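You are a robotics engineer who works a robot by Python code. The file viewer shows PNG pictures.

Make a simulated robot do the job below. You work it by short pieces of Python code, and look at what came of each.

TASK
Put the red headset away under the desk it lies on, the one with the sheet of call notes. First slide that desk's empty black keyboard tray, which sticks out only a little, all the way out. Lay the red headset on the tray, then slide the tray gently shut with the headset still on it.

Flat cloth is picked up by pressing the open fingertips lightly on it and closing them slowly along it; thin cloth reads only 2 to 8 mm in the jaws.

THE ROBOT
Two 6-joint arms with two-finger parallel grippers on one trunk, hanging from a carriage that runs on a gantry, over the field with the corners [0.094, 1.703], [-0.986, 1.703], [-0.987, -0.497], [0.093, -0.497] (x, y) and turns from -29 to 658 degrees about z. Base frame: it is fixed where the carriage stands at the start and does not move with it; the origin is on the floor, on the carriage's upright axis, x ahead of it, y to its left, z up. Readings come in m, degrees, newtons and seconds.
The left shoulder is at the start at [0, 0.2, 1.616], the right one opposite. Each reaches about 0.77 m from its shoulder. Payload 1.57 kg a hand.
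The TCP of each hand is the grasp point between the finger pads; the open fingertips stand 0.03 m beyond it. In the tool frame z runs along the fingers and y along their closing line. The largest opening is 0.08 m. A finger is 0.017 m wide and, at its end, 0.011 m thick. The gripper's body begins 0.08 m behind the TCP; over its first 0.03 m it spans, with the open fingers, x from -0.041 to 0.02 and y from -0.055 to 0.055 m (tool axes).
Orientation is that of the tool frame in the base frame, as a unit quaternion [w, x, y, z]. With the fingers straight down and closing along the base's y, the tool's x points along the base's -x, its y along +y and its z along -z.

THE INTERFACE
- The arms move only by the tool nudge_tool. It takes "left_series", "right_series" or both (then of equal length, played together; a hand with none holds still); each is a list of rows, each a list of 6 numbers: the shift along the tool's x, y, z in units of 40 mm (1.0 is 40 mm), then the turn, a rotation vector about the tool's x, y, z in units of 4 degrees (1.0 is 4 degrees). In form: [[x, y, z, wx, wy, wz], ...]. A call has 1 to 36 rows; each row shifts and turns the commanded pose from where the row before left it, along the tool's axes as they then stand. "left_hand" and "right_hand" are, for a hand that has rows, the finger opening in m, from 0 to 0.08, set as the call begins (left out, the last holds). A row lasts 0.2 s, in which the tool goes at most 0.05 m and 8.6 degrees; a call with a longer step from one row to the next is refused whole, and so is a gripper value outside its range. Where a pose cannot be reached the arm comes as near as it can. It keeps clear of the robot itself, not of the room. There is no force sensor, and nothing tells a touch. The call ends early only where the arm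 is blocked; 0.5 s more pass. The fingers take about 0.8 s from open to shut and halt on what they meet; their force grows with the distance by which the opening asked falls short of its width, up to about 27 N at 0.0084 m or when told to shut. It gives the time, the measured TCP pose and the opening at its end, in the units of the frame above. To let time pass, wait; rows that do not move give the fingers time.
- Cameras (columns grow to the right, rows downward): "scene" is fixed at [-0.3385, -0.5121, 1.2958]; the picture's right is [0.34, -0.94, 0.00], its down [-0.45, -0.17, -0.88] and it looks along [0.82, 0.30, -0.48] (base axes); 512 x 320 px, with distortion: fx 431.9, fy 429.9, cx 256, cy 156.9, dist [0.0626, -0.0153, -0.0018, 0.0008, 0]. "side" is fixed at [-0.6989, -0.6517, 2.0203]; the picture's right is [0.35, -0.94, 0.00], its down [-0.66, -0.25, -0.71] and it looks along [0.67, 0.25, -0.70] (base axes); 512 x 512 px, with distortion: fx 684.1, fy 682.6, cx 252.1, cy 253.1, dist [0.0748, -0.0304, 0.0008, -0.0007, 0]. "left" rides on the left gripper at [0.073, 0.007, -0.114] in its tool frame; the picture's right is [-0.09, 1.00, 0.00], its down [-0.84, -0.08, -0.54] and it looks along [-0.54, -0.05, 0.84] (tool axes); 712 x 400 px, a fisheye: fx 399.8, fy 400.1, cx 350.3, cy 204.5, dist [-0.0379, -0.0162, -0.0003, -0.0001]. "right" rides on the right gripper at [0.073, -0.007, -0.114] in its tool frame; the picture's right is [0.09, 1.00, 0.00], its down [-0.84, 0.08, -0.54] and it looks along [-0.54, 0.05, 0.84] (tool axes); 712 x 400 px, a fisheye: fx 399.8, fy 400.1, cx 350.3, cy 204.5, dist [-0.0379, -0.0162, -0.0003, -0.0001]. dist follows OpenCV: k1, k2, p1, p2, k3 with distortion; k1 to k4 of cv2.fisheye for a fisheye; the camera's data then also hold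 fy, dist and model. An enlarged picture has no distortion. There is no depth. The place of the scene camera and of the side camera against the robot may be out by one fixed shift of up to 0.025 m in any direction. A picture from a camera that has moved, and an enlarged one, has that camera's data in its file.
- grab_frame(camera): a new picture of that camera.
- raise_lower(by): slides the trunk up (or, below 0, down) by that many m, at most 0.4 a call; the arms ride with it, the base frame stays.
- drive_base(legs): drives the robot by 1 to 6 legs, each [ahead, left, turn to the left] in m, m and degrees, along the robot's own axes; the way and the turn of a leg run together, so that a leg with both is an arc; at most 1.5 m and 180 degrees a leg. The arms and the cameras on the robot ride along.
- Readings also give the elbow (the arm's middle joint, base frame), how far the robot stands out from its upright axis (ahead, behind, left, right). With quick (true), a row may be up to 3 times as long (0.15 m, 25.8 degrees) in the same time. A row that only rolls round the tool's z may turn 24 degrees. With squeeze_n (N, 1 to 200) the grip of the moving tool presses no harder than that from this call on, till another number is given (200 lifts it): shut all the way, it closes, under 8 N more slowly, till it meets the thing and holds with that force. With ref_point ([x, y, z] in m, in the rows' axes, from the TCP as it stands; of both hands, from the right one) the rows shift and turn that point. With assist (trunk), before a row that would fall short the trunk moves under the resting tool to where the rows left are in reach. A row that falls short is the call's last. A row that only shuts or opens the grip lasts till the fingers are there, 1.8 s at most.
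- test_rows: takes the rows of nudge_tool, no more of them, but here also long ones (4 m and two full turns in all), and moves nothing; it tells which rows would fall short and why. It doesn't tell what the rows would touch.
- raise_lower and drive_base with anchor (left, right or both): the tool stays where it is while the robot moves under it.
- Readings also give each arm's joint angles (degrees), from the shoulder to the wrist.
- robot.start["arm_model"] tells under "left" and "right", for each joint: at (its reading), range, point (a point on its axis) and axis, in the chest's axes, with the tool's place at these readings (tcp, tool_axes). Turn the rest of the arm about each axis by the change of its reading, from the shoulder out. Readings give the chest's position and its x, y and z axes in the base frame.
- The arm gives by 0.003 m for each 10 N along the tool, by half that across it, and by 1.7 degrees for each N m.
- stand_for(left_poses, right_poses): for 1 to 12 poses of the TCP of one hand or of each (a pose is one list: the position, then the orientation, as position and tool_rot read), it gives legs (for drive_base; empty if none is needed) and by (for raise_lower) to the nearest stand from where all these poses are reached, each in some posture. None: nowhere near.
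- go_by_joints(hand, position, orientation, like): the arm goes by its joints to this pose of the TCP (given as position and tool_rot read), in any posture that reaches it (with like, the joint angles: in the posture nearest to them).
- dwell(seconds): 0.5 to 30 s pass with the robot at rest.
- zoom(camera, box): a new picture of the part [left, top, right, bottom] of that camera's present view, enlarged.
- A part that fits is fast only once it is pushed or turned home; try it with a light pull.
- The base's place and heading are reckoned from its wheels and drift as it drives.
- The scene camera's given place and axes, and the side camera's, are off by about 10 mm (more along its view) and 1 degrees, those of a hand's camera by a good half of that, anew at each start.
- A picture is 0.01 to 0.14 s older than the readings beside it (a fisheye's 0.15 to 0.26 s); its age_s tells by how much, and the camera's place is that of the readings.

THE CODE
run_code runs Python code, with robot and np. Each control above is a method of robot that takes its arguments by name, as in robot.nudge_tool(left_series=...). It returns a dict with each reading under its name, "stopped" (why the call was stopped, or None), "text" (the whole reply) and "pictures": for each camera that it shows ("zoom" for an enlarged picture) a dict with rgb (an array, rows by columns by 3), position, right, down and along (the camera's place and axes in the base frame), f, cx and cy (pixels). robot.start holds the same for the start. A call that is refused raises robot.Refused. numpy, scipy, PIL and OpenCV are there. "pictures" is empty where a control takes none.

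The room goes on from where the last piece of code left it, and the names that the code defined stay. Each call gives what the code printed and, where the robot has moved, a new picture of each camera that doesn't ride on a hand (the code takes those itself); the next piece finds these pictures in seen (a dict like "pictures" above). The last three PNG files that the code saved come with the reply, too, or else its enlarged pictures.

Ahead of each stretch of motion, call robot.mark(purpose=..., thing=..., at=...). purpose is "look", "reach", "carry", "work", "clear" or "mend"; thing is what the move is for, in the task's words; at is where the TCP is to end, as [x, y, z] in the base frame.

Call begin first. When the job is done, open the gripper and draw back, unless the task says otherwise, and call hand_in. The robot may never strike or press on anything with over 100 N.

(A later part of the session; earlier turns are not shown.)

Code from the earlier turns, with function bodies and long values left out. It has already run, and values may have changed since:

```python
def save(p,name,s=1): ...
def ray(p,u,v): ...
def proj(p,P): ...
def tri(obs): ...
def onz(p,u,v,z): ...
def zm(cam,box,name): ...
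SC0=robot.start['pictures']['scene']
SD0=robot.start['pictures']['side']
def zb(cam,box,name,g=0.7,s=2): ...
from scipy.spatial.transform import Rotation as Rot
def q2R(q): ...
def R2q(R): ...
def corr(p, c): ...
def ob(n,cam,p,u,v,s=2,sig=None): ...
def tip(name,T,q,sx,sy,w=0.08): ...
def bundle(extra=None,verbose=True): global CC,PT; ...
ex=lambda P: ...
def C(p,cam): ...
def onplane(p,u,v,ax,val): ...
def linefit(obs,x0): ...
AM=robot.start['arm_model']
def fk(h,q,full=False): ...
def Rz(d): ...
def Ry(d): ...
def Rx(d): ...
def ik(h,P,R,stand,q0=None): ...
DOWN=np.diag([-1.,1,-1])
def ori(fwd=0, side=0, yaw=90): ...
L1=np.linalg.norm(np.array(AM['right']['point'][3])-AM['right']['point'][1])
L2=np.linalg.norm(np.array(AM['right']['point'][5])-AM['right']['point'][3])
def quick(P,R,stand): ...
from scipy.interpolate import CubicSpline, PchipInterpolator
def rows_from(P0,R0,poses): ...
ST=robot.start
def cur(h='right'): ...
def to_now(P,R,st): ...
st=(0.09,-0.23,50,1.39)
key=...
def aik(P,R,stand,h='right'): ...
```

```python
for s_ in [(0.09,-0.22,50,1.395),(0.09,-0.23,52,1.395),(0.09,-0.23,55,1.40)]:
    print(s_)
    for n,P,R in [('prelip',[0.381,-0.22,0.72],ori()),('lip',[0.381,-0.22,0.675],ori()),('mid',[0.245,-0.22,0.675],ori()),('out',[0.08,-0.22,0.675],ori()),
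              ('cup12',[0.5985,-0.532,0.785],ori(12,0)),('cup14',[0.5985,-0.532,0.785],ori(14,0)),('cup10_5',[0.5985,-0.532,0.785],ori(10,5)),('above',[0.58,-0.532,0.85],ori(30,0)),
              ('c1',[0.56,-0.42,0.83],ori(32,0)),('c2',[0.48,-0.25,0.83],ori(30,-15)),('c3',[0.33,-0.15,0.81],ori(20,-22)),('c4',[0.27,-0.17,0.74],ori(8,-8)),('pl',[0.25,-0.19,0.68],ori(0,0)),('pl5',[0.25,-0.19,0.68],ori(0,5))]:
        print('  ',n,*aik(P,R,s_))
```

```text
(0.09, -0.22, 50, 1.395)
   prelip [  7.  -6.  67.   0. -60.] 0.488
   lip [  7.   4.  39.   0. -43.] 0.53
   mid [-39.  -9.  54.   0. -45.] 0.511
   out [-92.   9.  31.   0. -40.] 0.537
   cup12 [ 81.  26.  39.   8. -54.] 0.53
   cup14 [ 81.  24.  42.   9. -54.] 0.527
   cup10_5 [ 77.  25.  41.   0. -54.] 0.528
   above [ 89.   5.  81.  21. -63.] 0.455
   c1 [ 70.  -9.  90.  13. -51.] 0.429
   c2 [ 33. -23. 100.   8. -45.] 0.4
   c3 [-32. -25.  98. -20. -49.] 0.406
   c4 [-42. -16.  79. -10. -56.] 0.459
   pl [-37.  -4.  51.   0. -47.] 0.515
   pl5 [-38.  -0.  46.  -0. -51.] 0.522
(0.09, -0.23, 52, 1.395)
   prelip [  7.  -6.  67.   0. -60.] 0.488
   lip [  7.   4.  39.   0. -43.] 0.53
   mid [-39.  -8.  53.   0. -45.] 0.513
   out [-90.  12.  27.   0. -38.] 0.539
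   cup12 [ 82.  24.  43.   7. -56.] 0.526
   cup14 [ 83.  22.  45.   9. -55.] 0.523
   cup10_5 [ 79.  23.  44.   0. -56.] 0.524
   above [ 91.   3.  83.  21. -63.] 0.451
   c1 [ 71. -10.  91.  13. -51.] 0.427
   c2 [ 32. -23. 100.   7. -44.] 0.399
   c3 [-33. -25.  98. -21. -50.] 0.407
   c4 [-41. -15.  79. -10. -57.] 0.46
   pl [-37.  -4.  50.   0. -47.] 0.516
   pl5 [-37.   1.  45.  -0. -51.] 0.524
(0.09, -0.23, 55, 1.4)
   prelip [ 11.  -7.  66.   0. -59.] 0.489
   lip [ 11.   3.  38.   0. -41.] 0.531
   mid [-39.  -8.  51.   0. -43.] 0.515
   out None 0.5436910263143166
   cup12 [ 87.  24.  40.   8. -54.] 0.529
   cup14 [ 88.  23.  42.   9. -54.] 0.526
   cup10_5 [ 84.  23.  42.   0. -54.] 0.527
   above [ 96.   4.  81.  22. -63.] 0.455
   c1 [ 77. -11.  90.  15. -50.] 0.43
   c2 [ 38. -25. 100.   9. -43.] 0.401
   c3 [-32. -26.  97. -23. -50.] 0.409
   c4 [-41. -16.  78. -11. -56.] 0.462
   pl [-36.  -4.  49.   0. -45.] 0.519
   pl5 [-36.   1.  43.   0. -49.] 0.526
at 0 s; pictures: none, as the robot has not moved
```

```python
def stand_now():
    c=ST['chest position']; A=np.array(ST['chest axes']); return (c[0],c[1],np.degrees(np.arctan2(A[0][1],A[0][0])),c[2])
def fkw(q,s_,h='right'):
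    P,R=fk(h,q); B=Rz(s_[2]); return B@P+[s_[0],s_[1],s_[3]],B@R
def ease(n,kind='cos'):
    t=np.arange(1,n+1)/n; return (1-np.cos(np.pi*t))/2
def jpath(qs,n,s_,h='right'):
    qs=np.array(qs,float); seg=np.r_[0,np.cumsum(np.abs(np.diff(qs,axis=0)).max(1))]; seg/=seg[-1]
    f=PchipInterpolator(seg,qs,axis=0)
    return [fkw(f(t),s_,h) for t in ease(n)]
def stats(rows):
    r=np.array(rows); return 'n=%d max step %.3f m %.1f deg'%(len(r),np.linalg.norm(r[:,:3],axis=1).max()*0.04,np.linalg.norm(r[:,3:],axis=1).max()*4)
st=(0.09,-0.22,50,1.39)
qg,e=ik('right',[0.381,-0.225,0.70],ori(),st); print(qg.round(1),e)
poses=jpath([ST['right_joint angles'],qg],9,stand_now())
poses+=[to_now([x,-0.225,0.675],ori(),st) for x in (0.381,0.33,0.28,0.23,0.18,0.13,0.08)]
print(robot.test_rows(right_series=rows_from(*cur(),poses))['text'])
th=np.radians(50); V=np.array([[np.sin(th),-(1-np.cos(th))],[1-np.cos(th),np.sin(th)]])/th
leg=np.linalg.solve(V,[0.09,-0.222]); print(leg)
```

```text
[  8.3  -4.5   0.   59.7   0.  -55.  -48.2] 1.252497659054752
every row is in reach
[-0.01265118 -0.24699923]
at 0 s; pictures: scene, side
```

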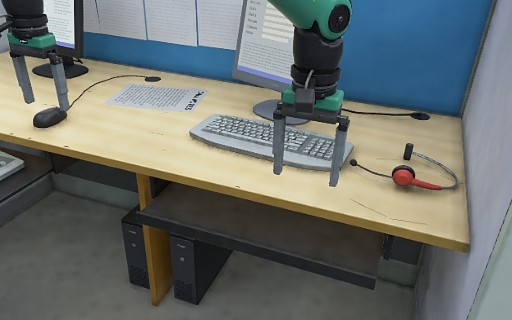

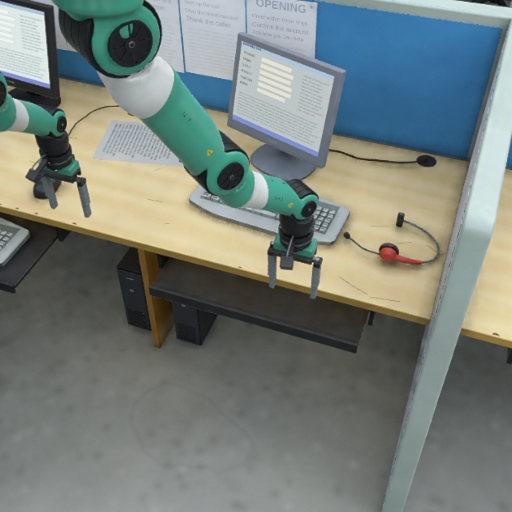

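```python
def upd(r):
    global ST
    ST=r
    print('t',r['time'],'stopped',r['stopped'],'R',r['right_position'],r['right_tool_rot'],'w',r['right_grip_width'],'q',r['right_joint angles'],'L',r['left_position'],'chest',r['chest position'],'base',r['robot x, y, heading'])
    return r
robot.mark(purpose='reach',thing='keyboard tray',at=[0.381,-0.225,0.675])
r=upd(robot.drive_base(legs=[[-0.0135,-0.247,50]]))
print(r['text'])
R1=robot.grab_frame(camera='right')['pictures']['right']; save(R1,'r1.png',2)
```

```text
t 2.7 stopped None R [0.5434, -0.2709, 0.9578] [0.0, -0.421, 0.907, 0.0] w 0.08 q [34.9, 21.2, 0.0, 33.8, 0.0, -55.0, -34.9] L [0.1435, 0.1503, 0.9586] chest [0.0885, -0.2231, 1.6166] base [0.0845, -0.2249, 50.1]
time: 2.7
left_position: [0.1435, 0.1503, 0.9586]
left_tool_rot: [0.0, -0.421, 0.907, -0.001]
left_grip_width: 0.0801
left_joint angles: [0.0, 24.4, 0.0, 27.8, 0.0, -52.1, 0.0]
left_elbow: [0.0349, 0.0258, 1.3513]
right_position: [0.5434, -0.2709, 0.9578]
right_tool_rot: [0.0, -0.421, 0.907, 0.0]
right_grip_width: 0.08
right_joint angles: [34.9, 21.2, 0.0, 33.8, 0.0, -55.0, -34.9]
right_elbow: [0.3762, -0.3123, 1.3436]
trunk travel left (down, up): [-0.616, 0.02]
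robot x, y, heading: [0.0845, -0.2249, 50.1]
stands out: [0.361, 0.094, 0.263, 0.434]
chest position: [0.0885, -0.2231, 1.6166]
chest axes: [[0.6459, 0.7635, 0.0], [-0.7635, 0.6459, 0.0001], [0.0001, 0.0, 1.0]]
at 3 s; pictures: scene, side, r1.png
```

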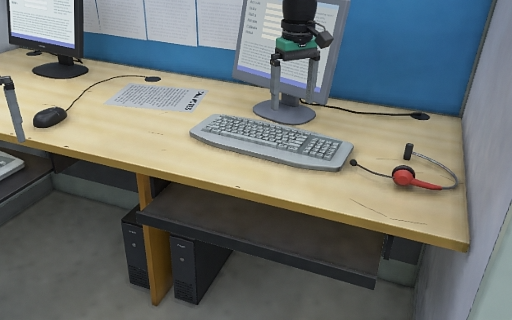

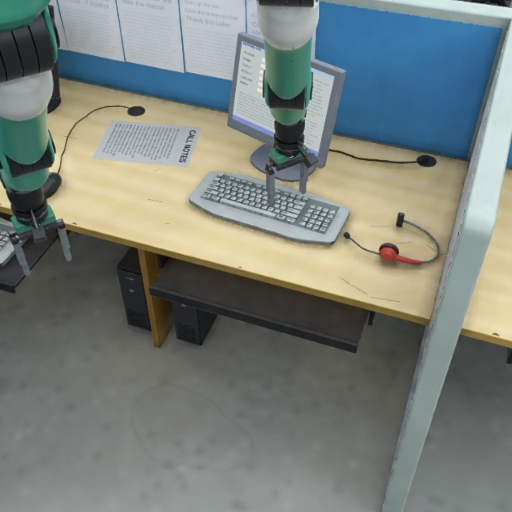

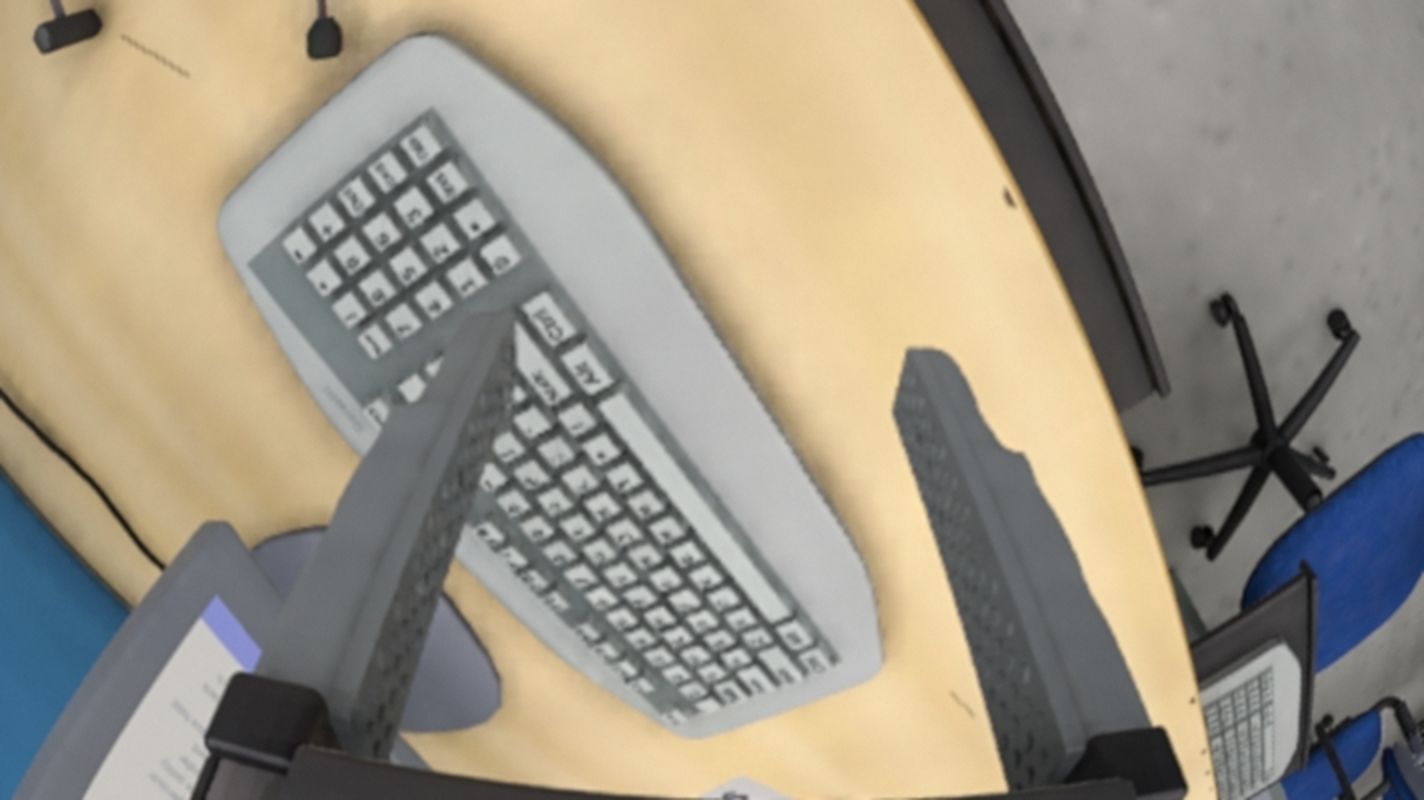

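```python
c1=C(R1,'right')
for n in ['Mic','Pad','TLtf','TLtb']: print(n,proj(c1,PT[n])*2)
print('nb',tri([(c1,1307/2,566/2),(C(SD0,'side'),15,287)]))
print('chair seat edge',[onz(c1,u/2,v/2,0.48) for u,v in [(1245,595),(1320,500),(1420,435)]])
Z17=zb('side',[240,135,340,235],'z17.png',1)
Z18=zb('scene',[240,45,360,120],'z18.png',1)
for Z,cam in [(Z17,'side'),(Z18,'scene')]:
    P,R=cur(); print(cam,proj(C(Z,cam),[P+R@[sx*0.008,sy*0.04,0.03] for sy in(1,-1) for sx in (1,-1)])*2)
L1p=robot.grab_frame(camera='left')['pictures']['left']; save(L1p,'l1.png',2)
```

```text
Mic [[314.34478317  40.60863562]]
Pad [[59.80236096 33.07455528]]
TLtf [[1166.28185407  393.44905329]]
TLtb [[1158.860393    398.86487411]]
nb (array([0.2599, 0.3961, 0.6436]), [0.0033, 0.0033])
chair seat edge [array([0.2814, 0.6366, 0.48  ]), array([0.1397, 0.5404, 0.48  ]), array([-0.0743,  0.5712,  0.48  ])]
z17.png (512, 512, 3) 3501.9 62.2 604.7 [ 0.6675  0.2505 -0.7012]
z18.png (320, 512, 3) 1843.8 69.2 477.3 [ 0.822   0.3016 -0.483 ]
side [[350.43390805 723.98846528]
 [316.20094482 685.99093406]
 [635.34966246 616.33788693]
 [600.00803349 579.5874181 ]]
scene [[330.68370942 557.36169676]
 [298.35440816 535.31456827]
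 [588.87209058 507.27779547]
 [554.50238768 486.62249416]]
at 3 s; pictures: z17.png, z18.png, l1.png
```

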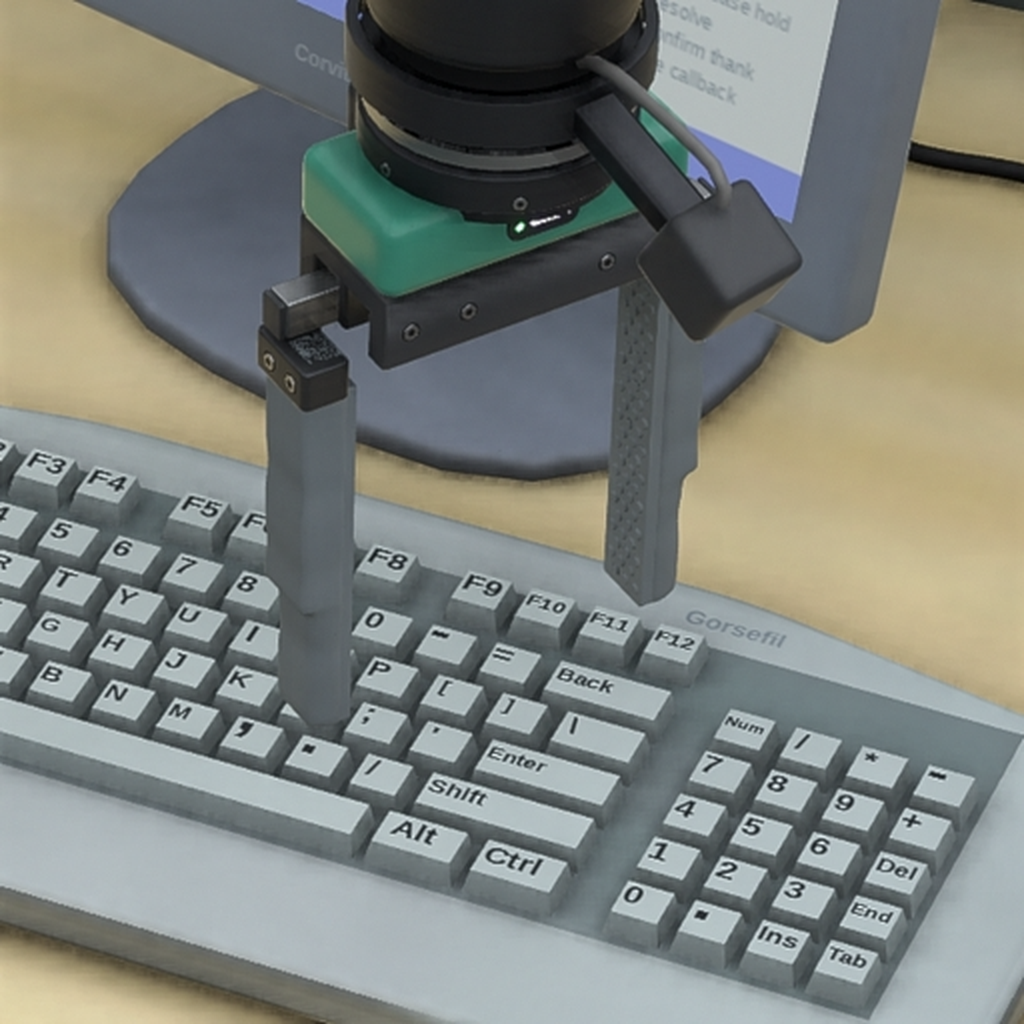

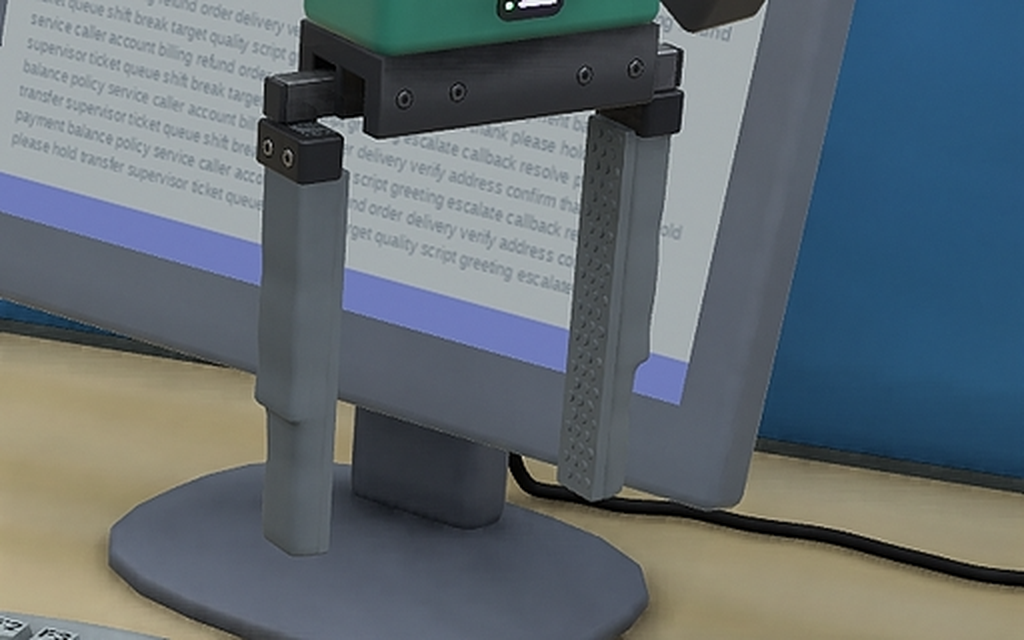

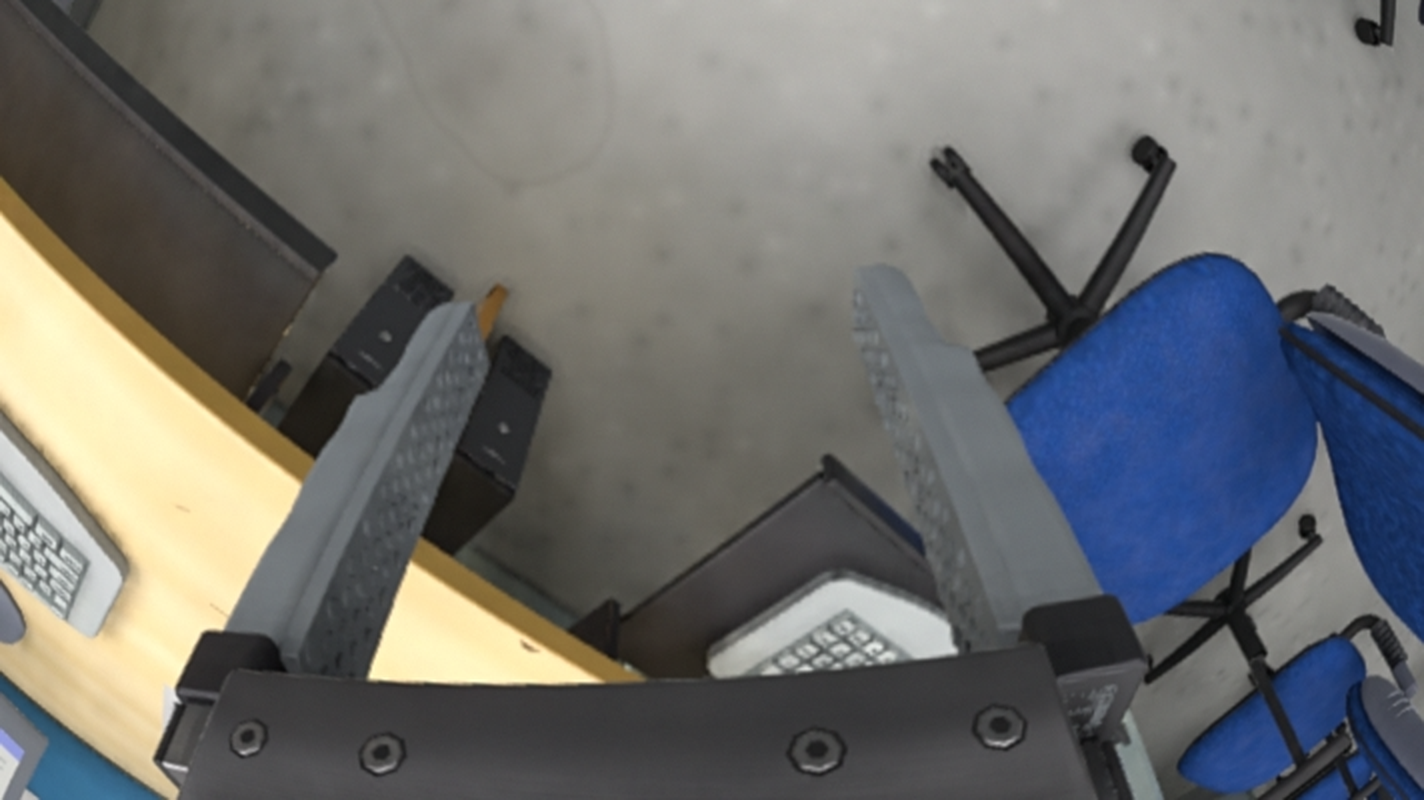

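```python
s_=stand_now(); dz=1.39-s_[3]
goal=np.array([0.378,-0.225,0.698-dz])
qg,e=ik('right',goal,ori(),s_); print(qg.round(1),e)
poses=jpath([ST['right_joint angles'],qg],8,s_); poses[-1]=(goal,ori())
rows=rows_from(*cur(),poses); print(stats(rows))
t=robot.test_rows(right_series=rows)['text']; print(t)
if t.startswith('every'):
    r=upd(robot.nudge_tool(right_series=rows,right_hand=0.04))
    R2=robot.grab_frame(camera='right')['pictures']['right']; save(R2,'r2.png',2)
    c2=C(R2,'right')
    for n in ['TLtf','TLtb','BrL']: print(n,proj(c2,PT[n])*2)
    print('lip',[onz(c2,u,v,0.654) for u,v in [(380,100)]])
```

```text
[  7.   -3.7   0.   58.6   0.  -54.9 -47.2] 5.18509527355274e-11
n=8 max step 0.035 m 7.7 deg
every row is in reach
t 5.0 stopped None R [0.3796, -0.2243, 0.924] [-0.002, 0.707, -0.707, 0.002] w 0.04 q [7.1, -4.0, 0.0, 59.1, -0.2, -54.9, -47.2] L [0.1436, 0.1502, 0.9587] chest [0.0887, -0.2233, 1.6166] base [0.0846, -0.2251, 50.1]
TLtf [[669.60558072 555.26500735]]
TLtb [[658.52192159 555.1282079 ]]
BrL [[535.20915077 540.72823363]]
lip [array([ 0.3487, -0.1859,  0.654 ])]
at 5 s; pictures: scene, side, r2.png
```

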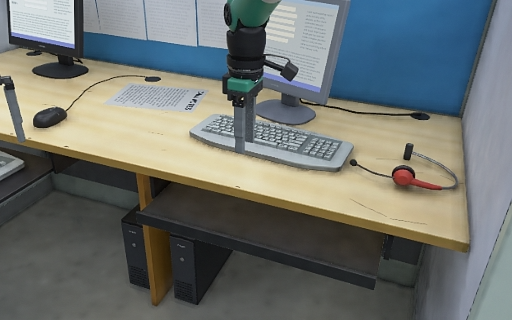

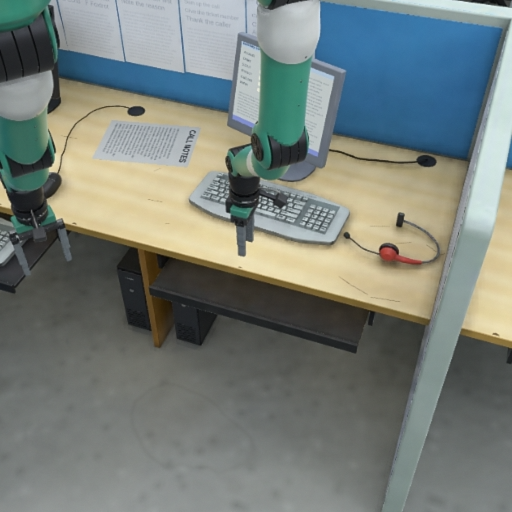

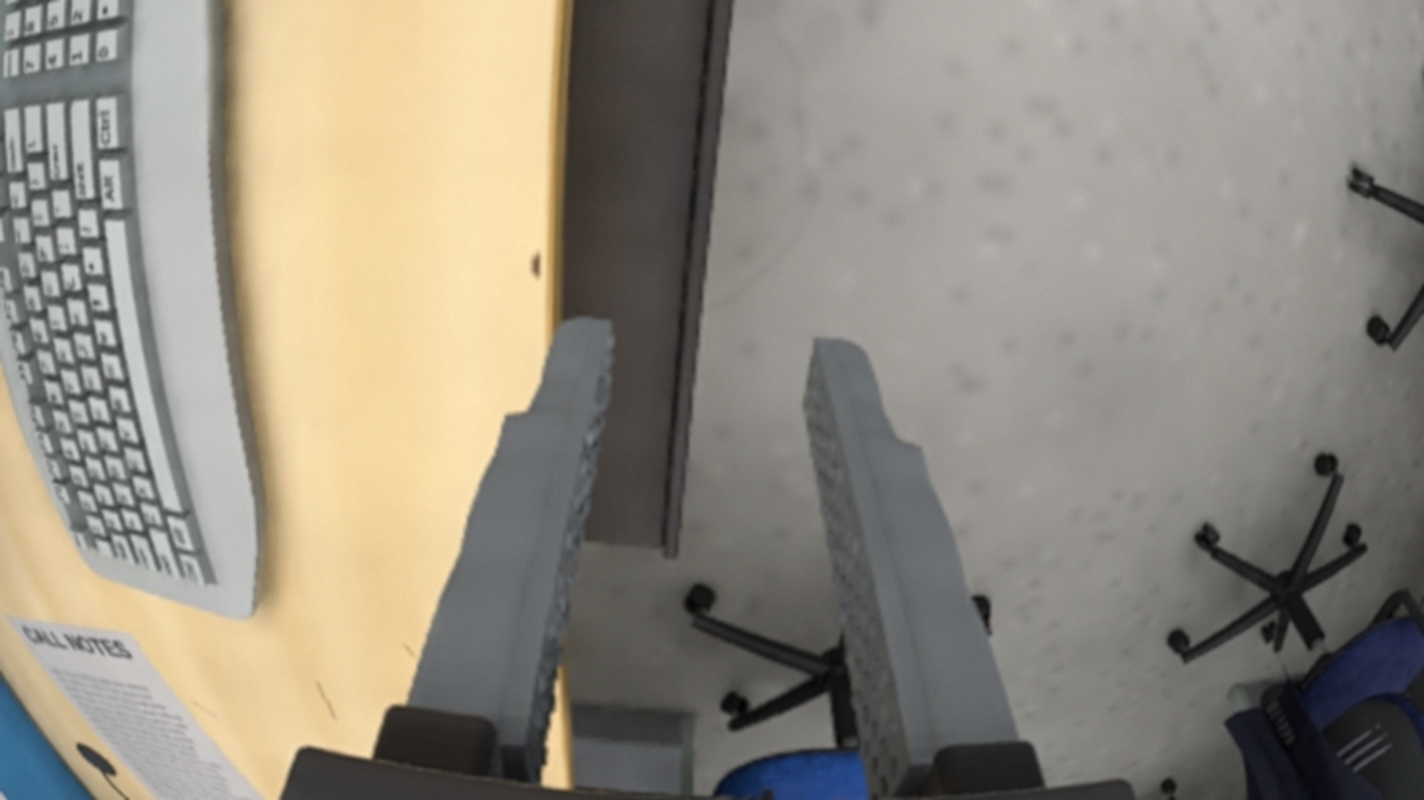

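```python
print([onz(c2,u/2,v/2,0.654) for u,v in [(678,555),(665,555),(724,100),(705,100)]], onz(c2,552/2,200/2,0.748))
r=upd(robot.raise_lower(by=round(dz,4)))
R3=robot.grab_frame(camera='right')['pictures']['right']; save(R3,'r3.png',2)
P,R=cur()
def boxat(pic,P,w,h):
    u,v=proj(pic,P)[0]; return [int(u-w/2),int(v-h/2),int(u+w/2),int(v+h/2)]
Z19=zb('scene',boxat(C(SC0,'scene'),P+[0,0,-0.035],88,55),'z19.png',0.6)
Z20=zb('right',[290,110,430,250],'z20.png',0.6)
```

```text
[array([0.3713, 0.0549, 0.654 ]), array([0.3798, 0.0559, 0.654 ]), array([ 0.3719, -0.2356,  0.654 ]), array([ 0.381 , -0.2347,  0.654 ])] [ 0.4368 -0.2082  0.748 ]
t 8.3 stopped None R [0.3773, -0.2243, 0.698] [-0.001, 0.707, -0.707, 0.001] w 0.04 q [7.0, -3.7, 0.0, 58.4, -0.2, -54.5, -47.1] L [0.1431, 0.1497, 0.7332] chest [0.0879, -0.2231, 1.3909] base [0.0845, -0.2251, 50.1]
z19.png (320, 512, 3) 2512.2 337.2 -310.1 [ 0.822   0.3016 -0.483 ]
z20.png (712, 712, 3) 1965.0 305.4 482.3 [-0.0465  0.5391 -0.841 ]
at 8 s; pictures: scene, side, r3.png, z19.png, z20.png
```

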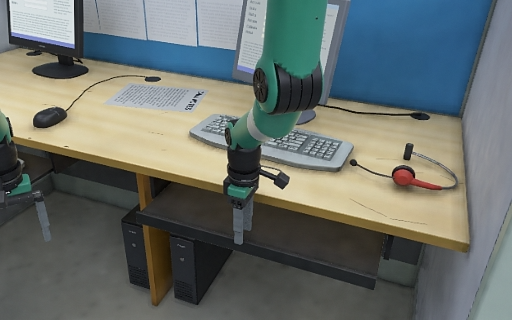

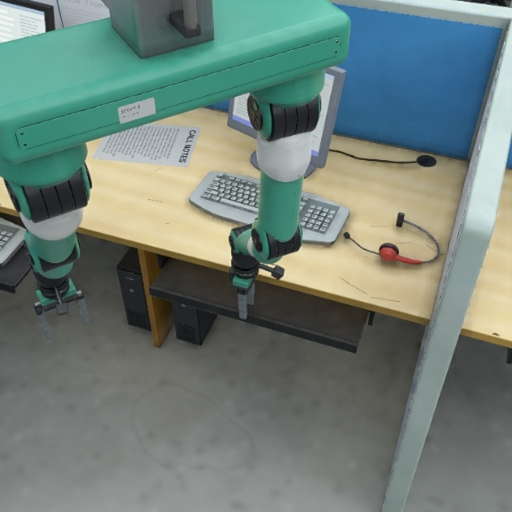

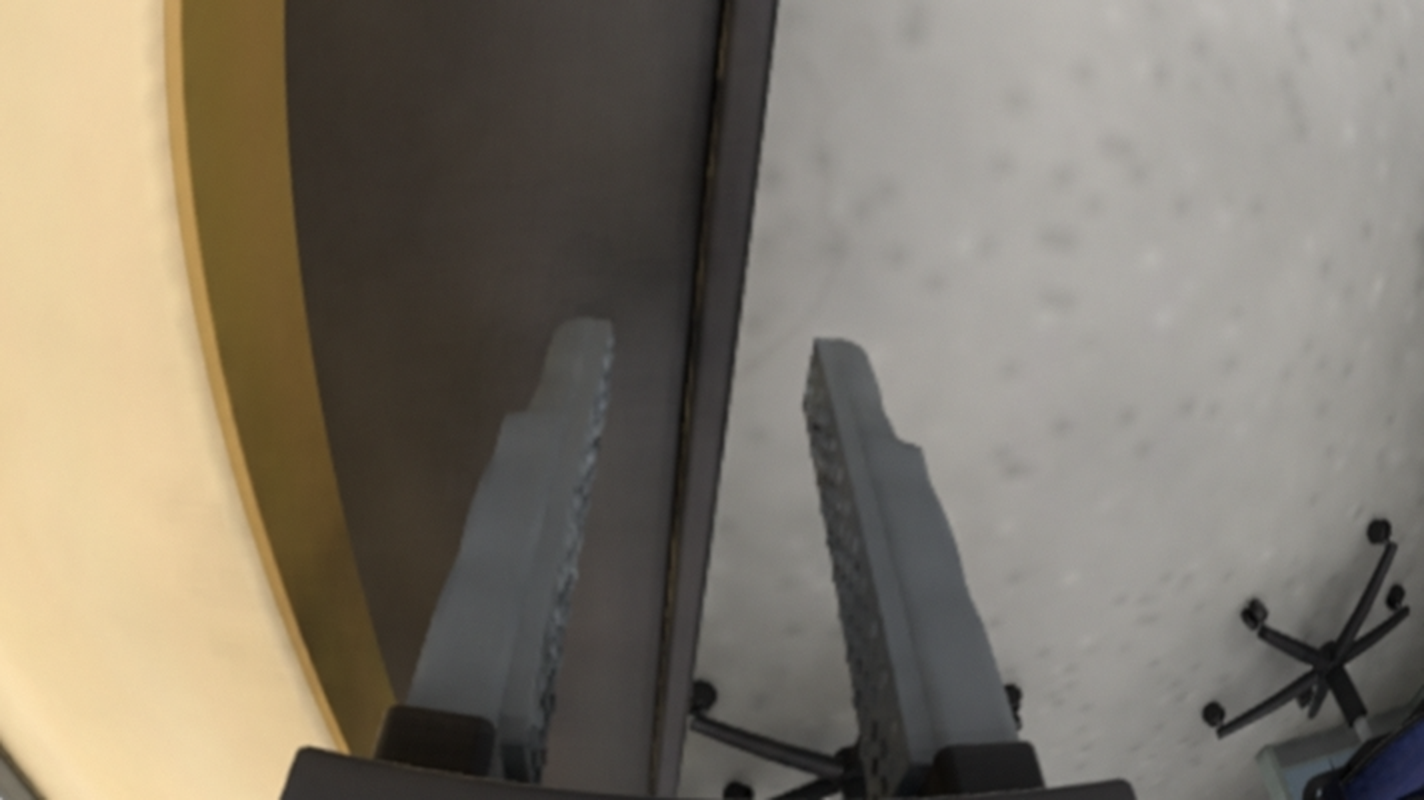

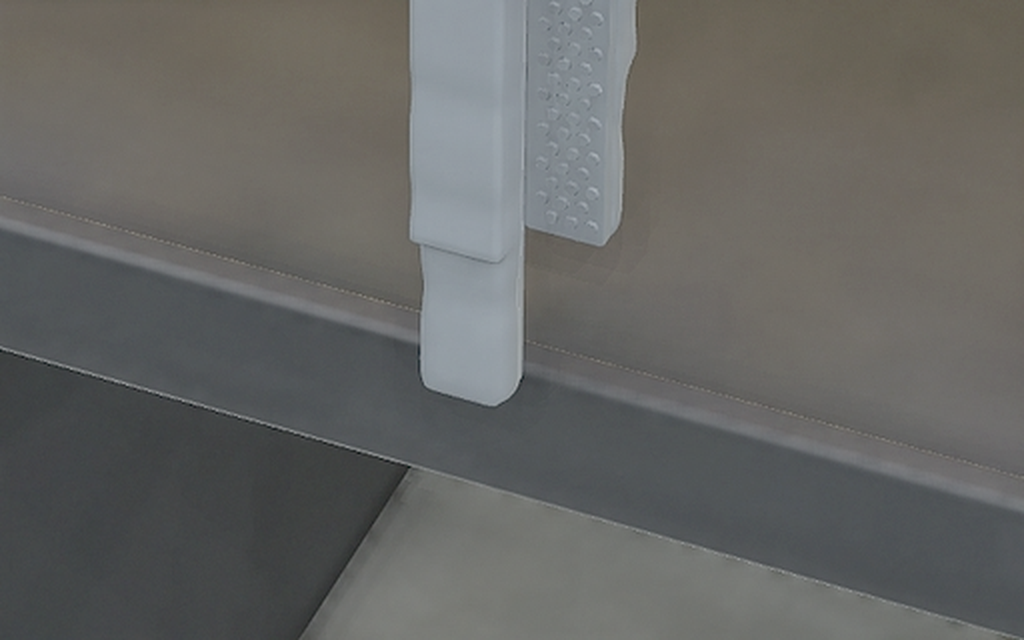

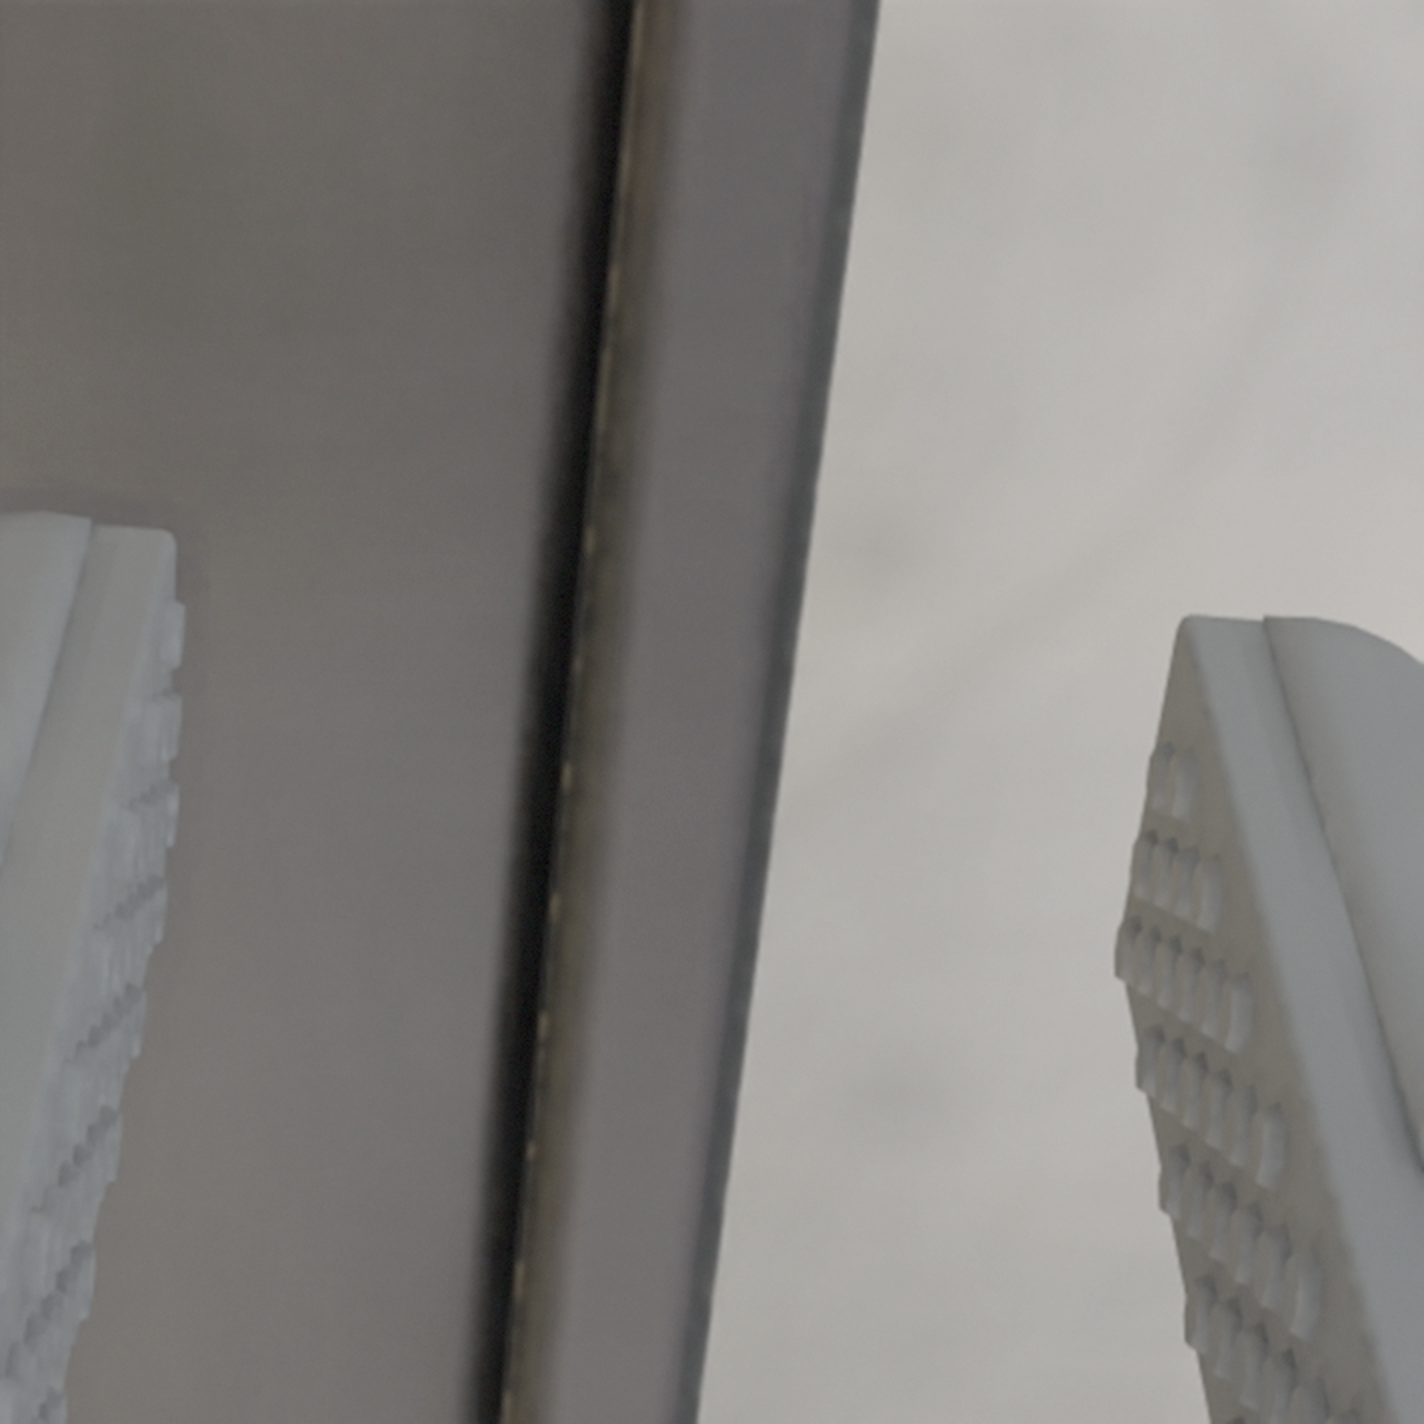

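```python
c=C(Z20,'right')
print('lip front/back',[onz(c,u/2,v/2,0.653) for u,v in [(880,0),(790,712),(698,1420),(636,0),(572,712),(505,1420)]])
print('tips',onz(c,176/2,533/2,0.668),onz(c,1183/2,617/2,0.668))
c=C(Z19,'scene')
P,R=cur()
print('far tip pred',proj(c,[P+R@[0.008,-0.02,0.03],P+R@[-0.008,-0.02,0.03]])*2)
print('far tip on y-plane',onplane(c,604/2,247/2,0,P[0]+0.02+0.004),onplane(c,604/2,247/2,1,P[1]-0.008))
print('lip top back',onplane(c,600/2,360/2,0,0.3855), 'bottom', onplane(c,600/2,521/2,0,0.3765))
```

```text
lip front/back [array([ 0.3721, -0.2514,  0.653 ]), array([ 0.3719, -0.2175,  0.653 ]), array([ 0.3718, -0.1755,  0.653 ]), array([ 0.3822, -0.2504,  0.653 ]), array([ 0.3819, -0.2166,  0.653 ]), array([ 0.3818, -0.1745,  0.653 ])]
tips [ 0.3992 -0.2315  0.668 ] [ 0.3577 -0.2316  0.668 ]
far tip pred [[594.85076432 255.58098338]
 [519.12587858 235.24147789]]
far tip on y-plane [ 0.4013 -0.2327  0.6674] [ 0.4023 -0.2323  0.6665]
lip top back [ 0.3855 -0.2385  0.6531] bottom [ 0.3765 -0.2428  0.6211]
at 8 s; pictures: none, as the robot has not moved
```

```python
def line(P0,R0,P1,R1,n,prof=None):
    rv=Rot.from_matrix(R1@R0.T).as_rotvec(); ts=ease(n) if prof is None else prof
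    return [(np.array(P0)+(np.array(P1)-P0)*t,Rot.from_rotvec(rv*t).as_matrix()@R0) for t in ts]
P,R=cur()
rows=rows_from(P,R,line(P,R,[0.376,-0.2245,0.6755],ori(),4))
r=upd(robot.nudge_tool(right_series=rows))
r=upd(robot.nudge_tool(right_series=[[0]*6],right_hand=0.0,squeeze_n=15))
P,R=cur()
Z21=zb('scene',boxat(C(SC0,'scene'),P+[0,0,-0.025],88,55),'z21.png',0.6)
R4=robot.grab_frame(camera='right')['pictures']['right']; save(R4,'r4.png',2)
```

```text
t 9.7 stopped None R [0.3771, -0.2257, 0.6771] [-0.002, -0.706, 0.708, -0.001] w 0.0397 q [6.9, 1.3, 0.0, 45.0, -0.1, -46.4, -47.0] L [0.1431, 0.1495, 0.733] chest [0.088, -0.2231, 1.3909] base [0.0845, -0.2251, 50.1]
t 11.8 stopped None R [0.377, -0.2252, 0.6771] [-0.001, 0.707, -0.707, 0.0] w 0.0099 q [6.8, 1.1, 0.0, 45.2, -0.1, -46.3, -46.9] L [0.1433, 0.1497, 0.733] chest [0.0881, -0.223, 1.3908] base [0.0846, -0.2251, 50.1]
z21.png (320, 512, 3) 2512.2 337.2 -333.4 [ 0.822   0.3016 -0.483 ]
at 12 s; pictures: scene, side, z21.png, r4.png
```

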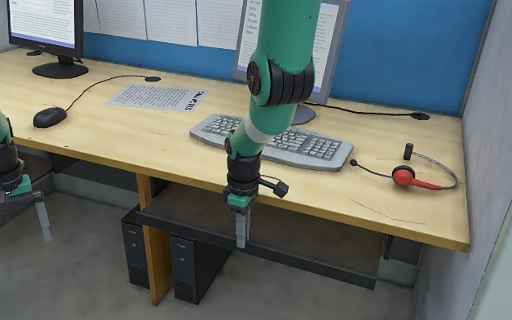

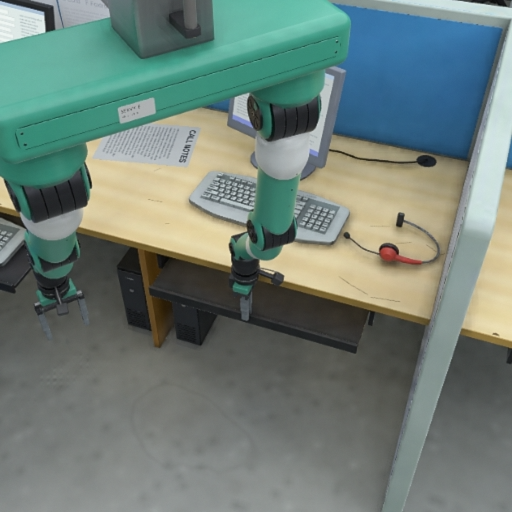

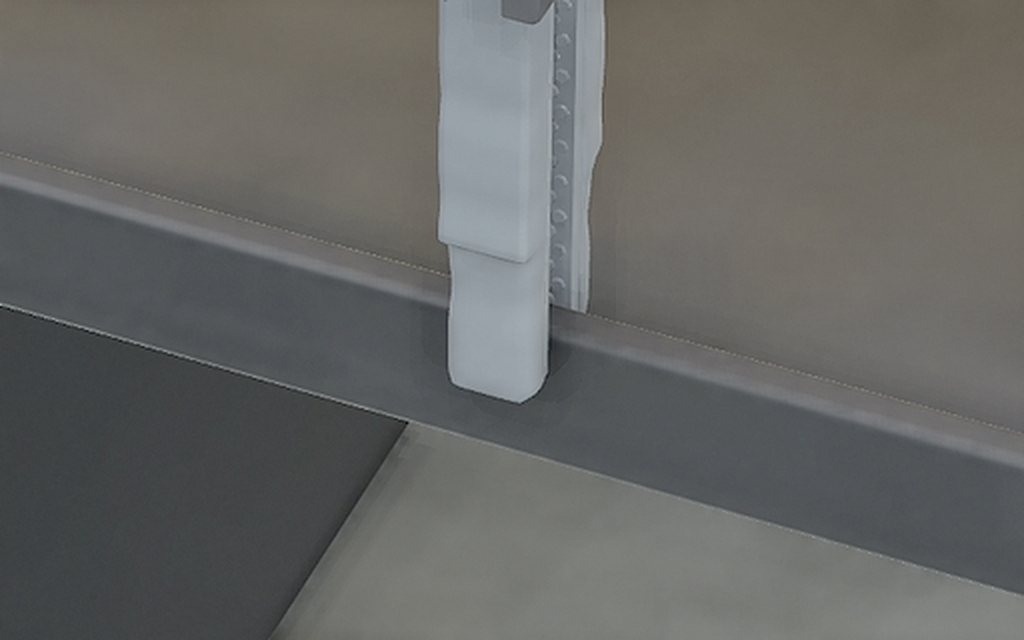

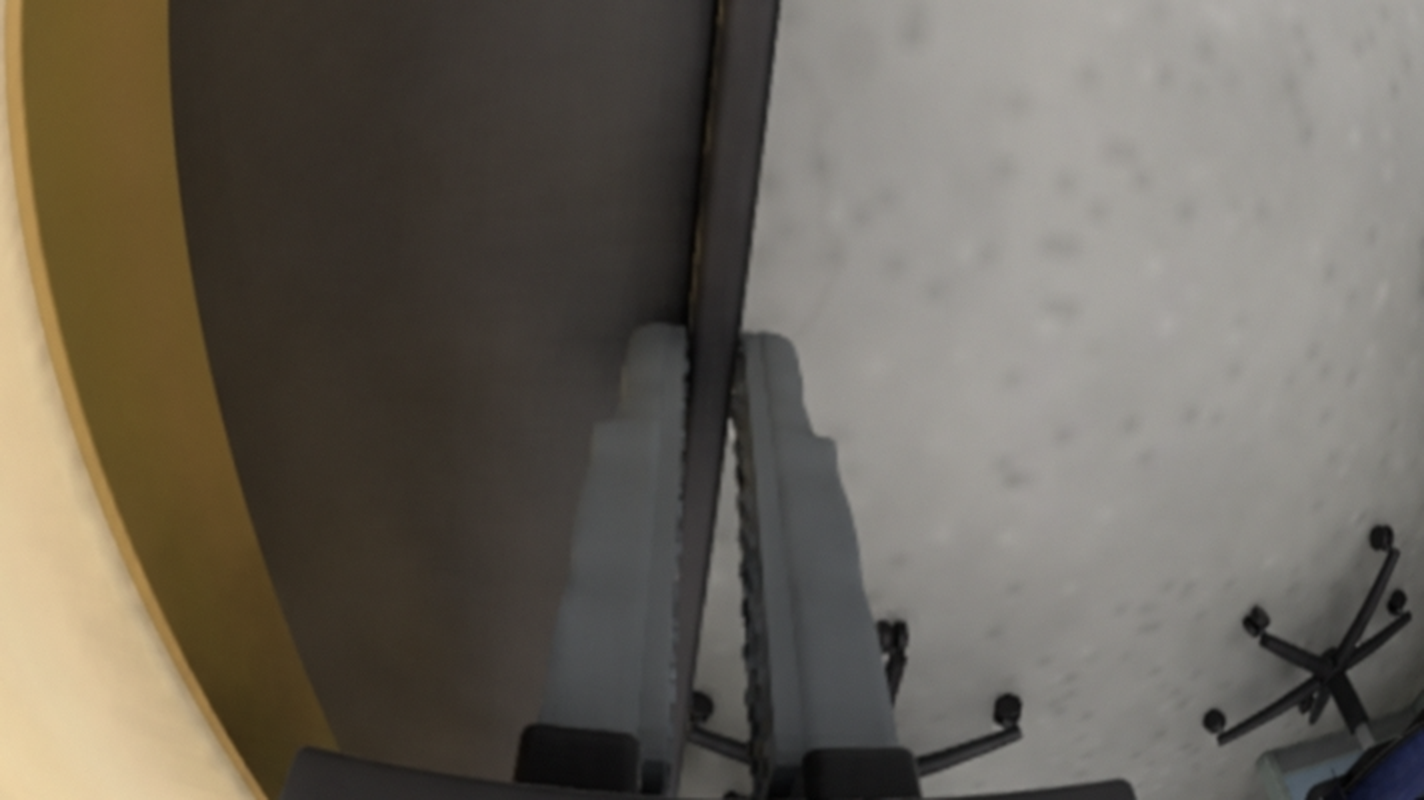

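```python
robot.mark(purpose='work',thing='keyboard tray',at=[0.2,-0.225,0.676])
def trap(n,k=2):
    v=np.ones(n)
    for i in range(k): v[i]=v[-1-i]=(i+1)/(k+1)
    return np.cumsum(v)/v.sum()
P,R=cur(); Pg=P.copy(); Rg=R.copy()
rows=rows_from(P,R,line(P,R,P+[-0.117,0,-0.0005],R,12,trap(12)))
r=upd(robot.nudge_tool(right_series=rows)); CMDX=P[0]-0.117
P,R=cur(); print('lag',P[0]-CMDX,'tilt',np.degrees(Rot.from_matrix(R@Rg.T).as_rotvec()).round(2))
Z22=zb('scene',boxat(C(SC0,'scene'),P+[0,0,-0.025],88,55),'z22.png',0.6)
R5=robot.grab_frame(camera='right')['pictures']['right']; save(R5,'r5.png',2)
Z23=zb('scene',[90,150,410,320],'z23.png',0.55)
```

```text
t 14.6 stopped None R [0.2632, -0.2254, 0.6772] [-0.002, 0.707, -0.707, 0.002] w 0.0099 q [-31.4, -10.2, 0.0, 57.2, -0.3, -46.9, -8.6] L [0.1436, 0.1508, 0.7318] chest [0.0897, -0.2223, 1.3901] base [0.0846, -0.2251, 50.1]
lag 0.0031999999999999806 tilt [-0.08 -0.24 -0.  ]
z22.png (320, 512, 3) 2521.2 459.4 -532.5 [ 0.822   0.3016 -0.483 ]
z23.png (320, 512, 3) 696.7 265.6 56.2 [ 0.822   0.3016 -0.483 ]
at 15 s; pictures: scene, side, z22.png, r5.png, z23.png
```

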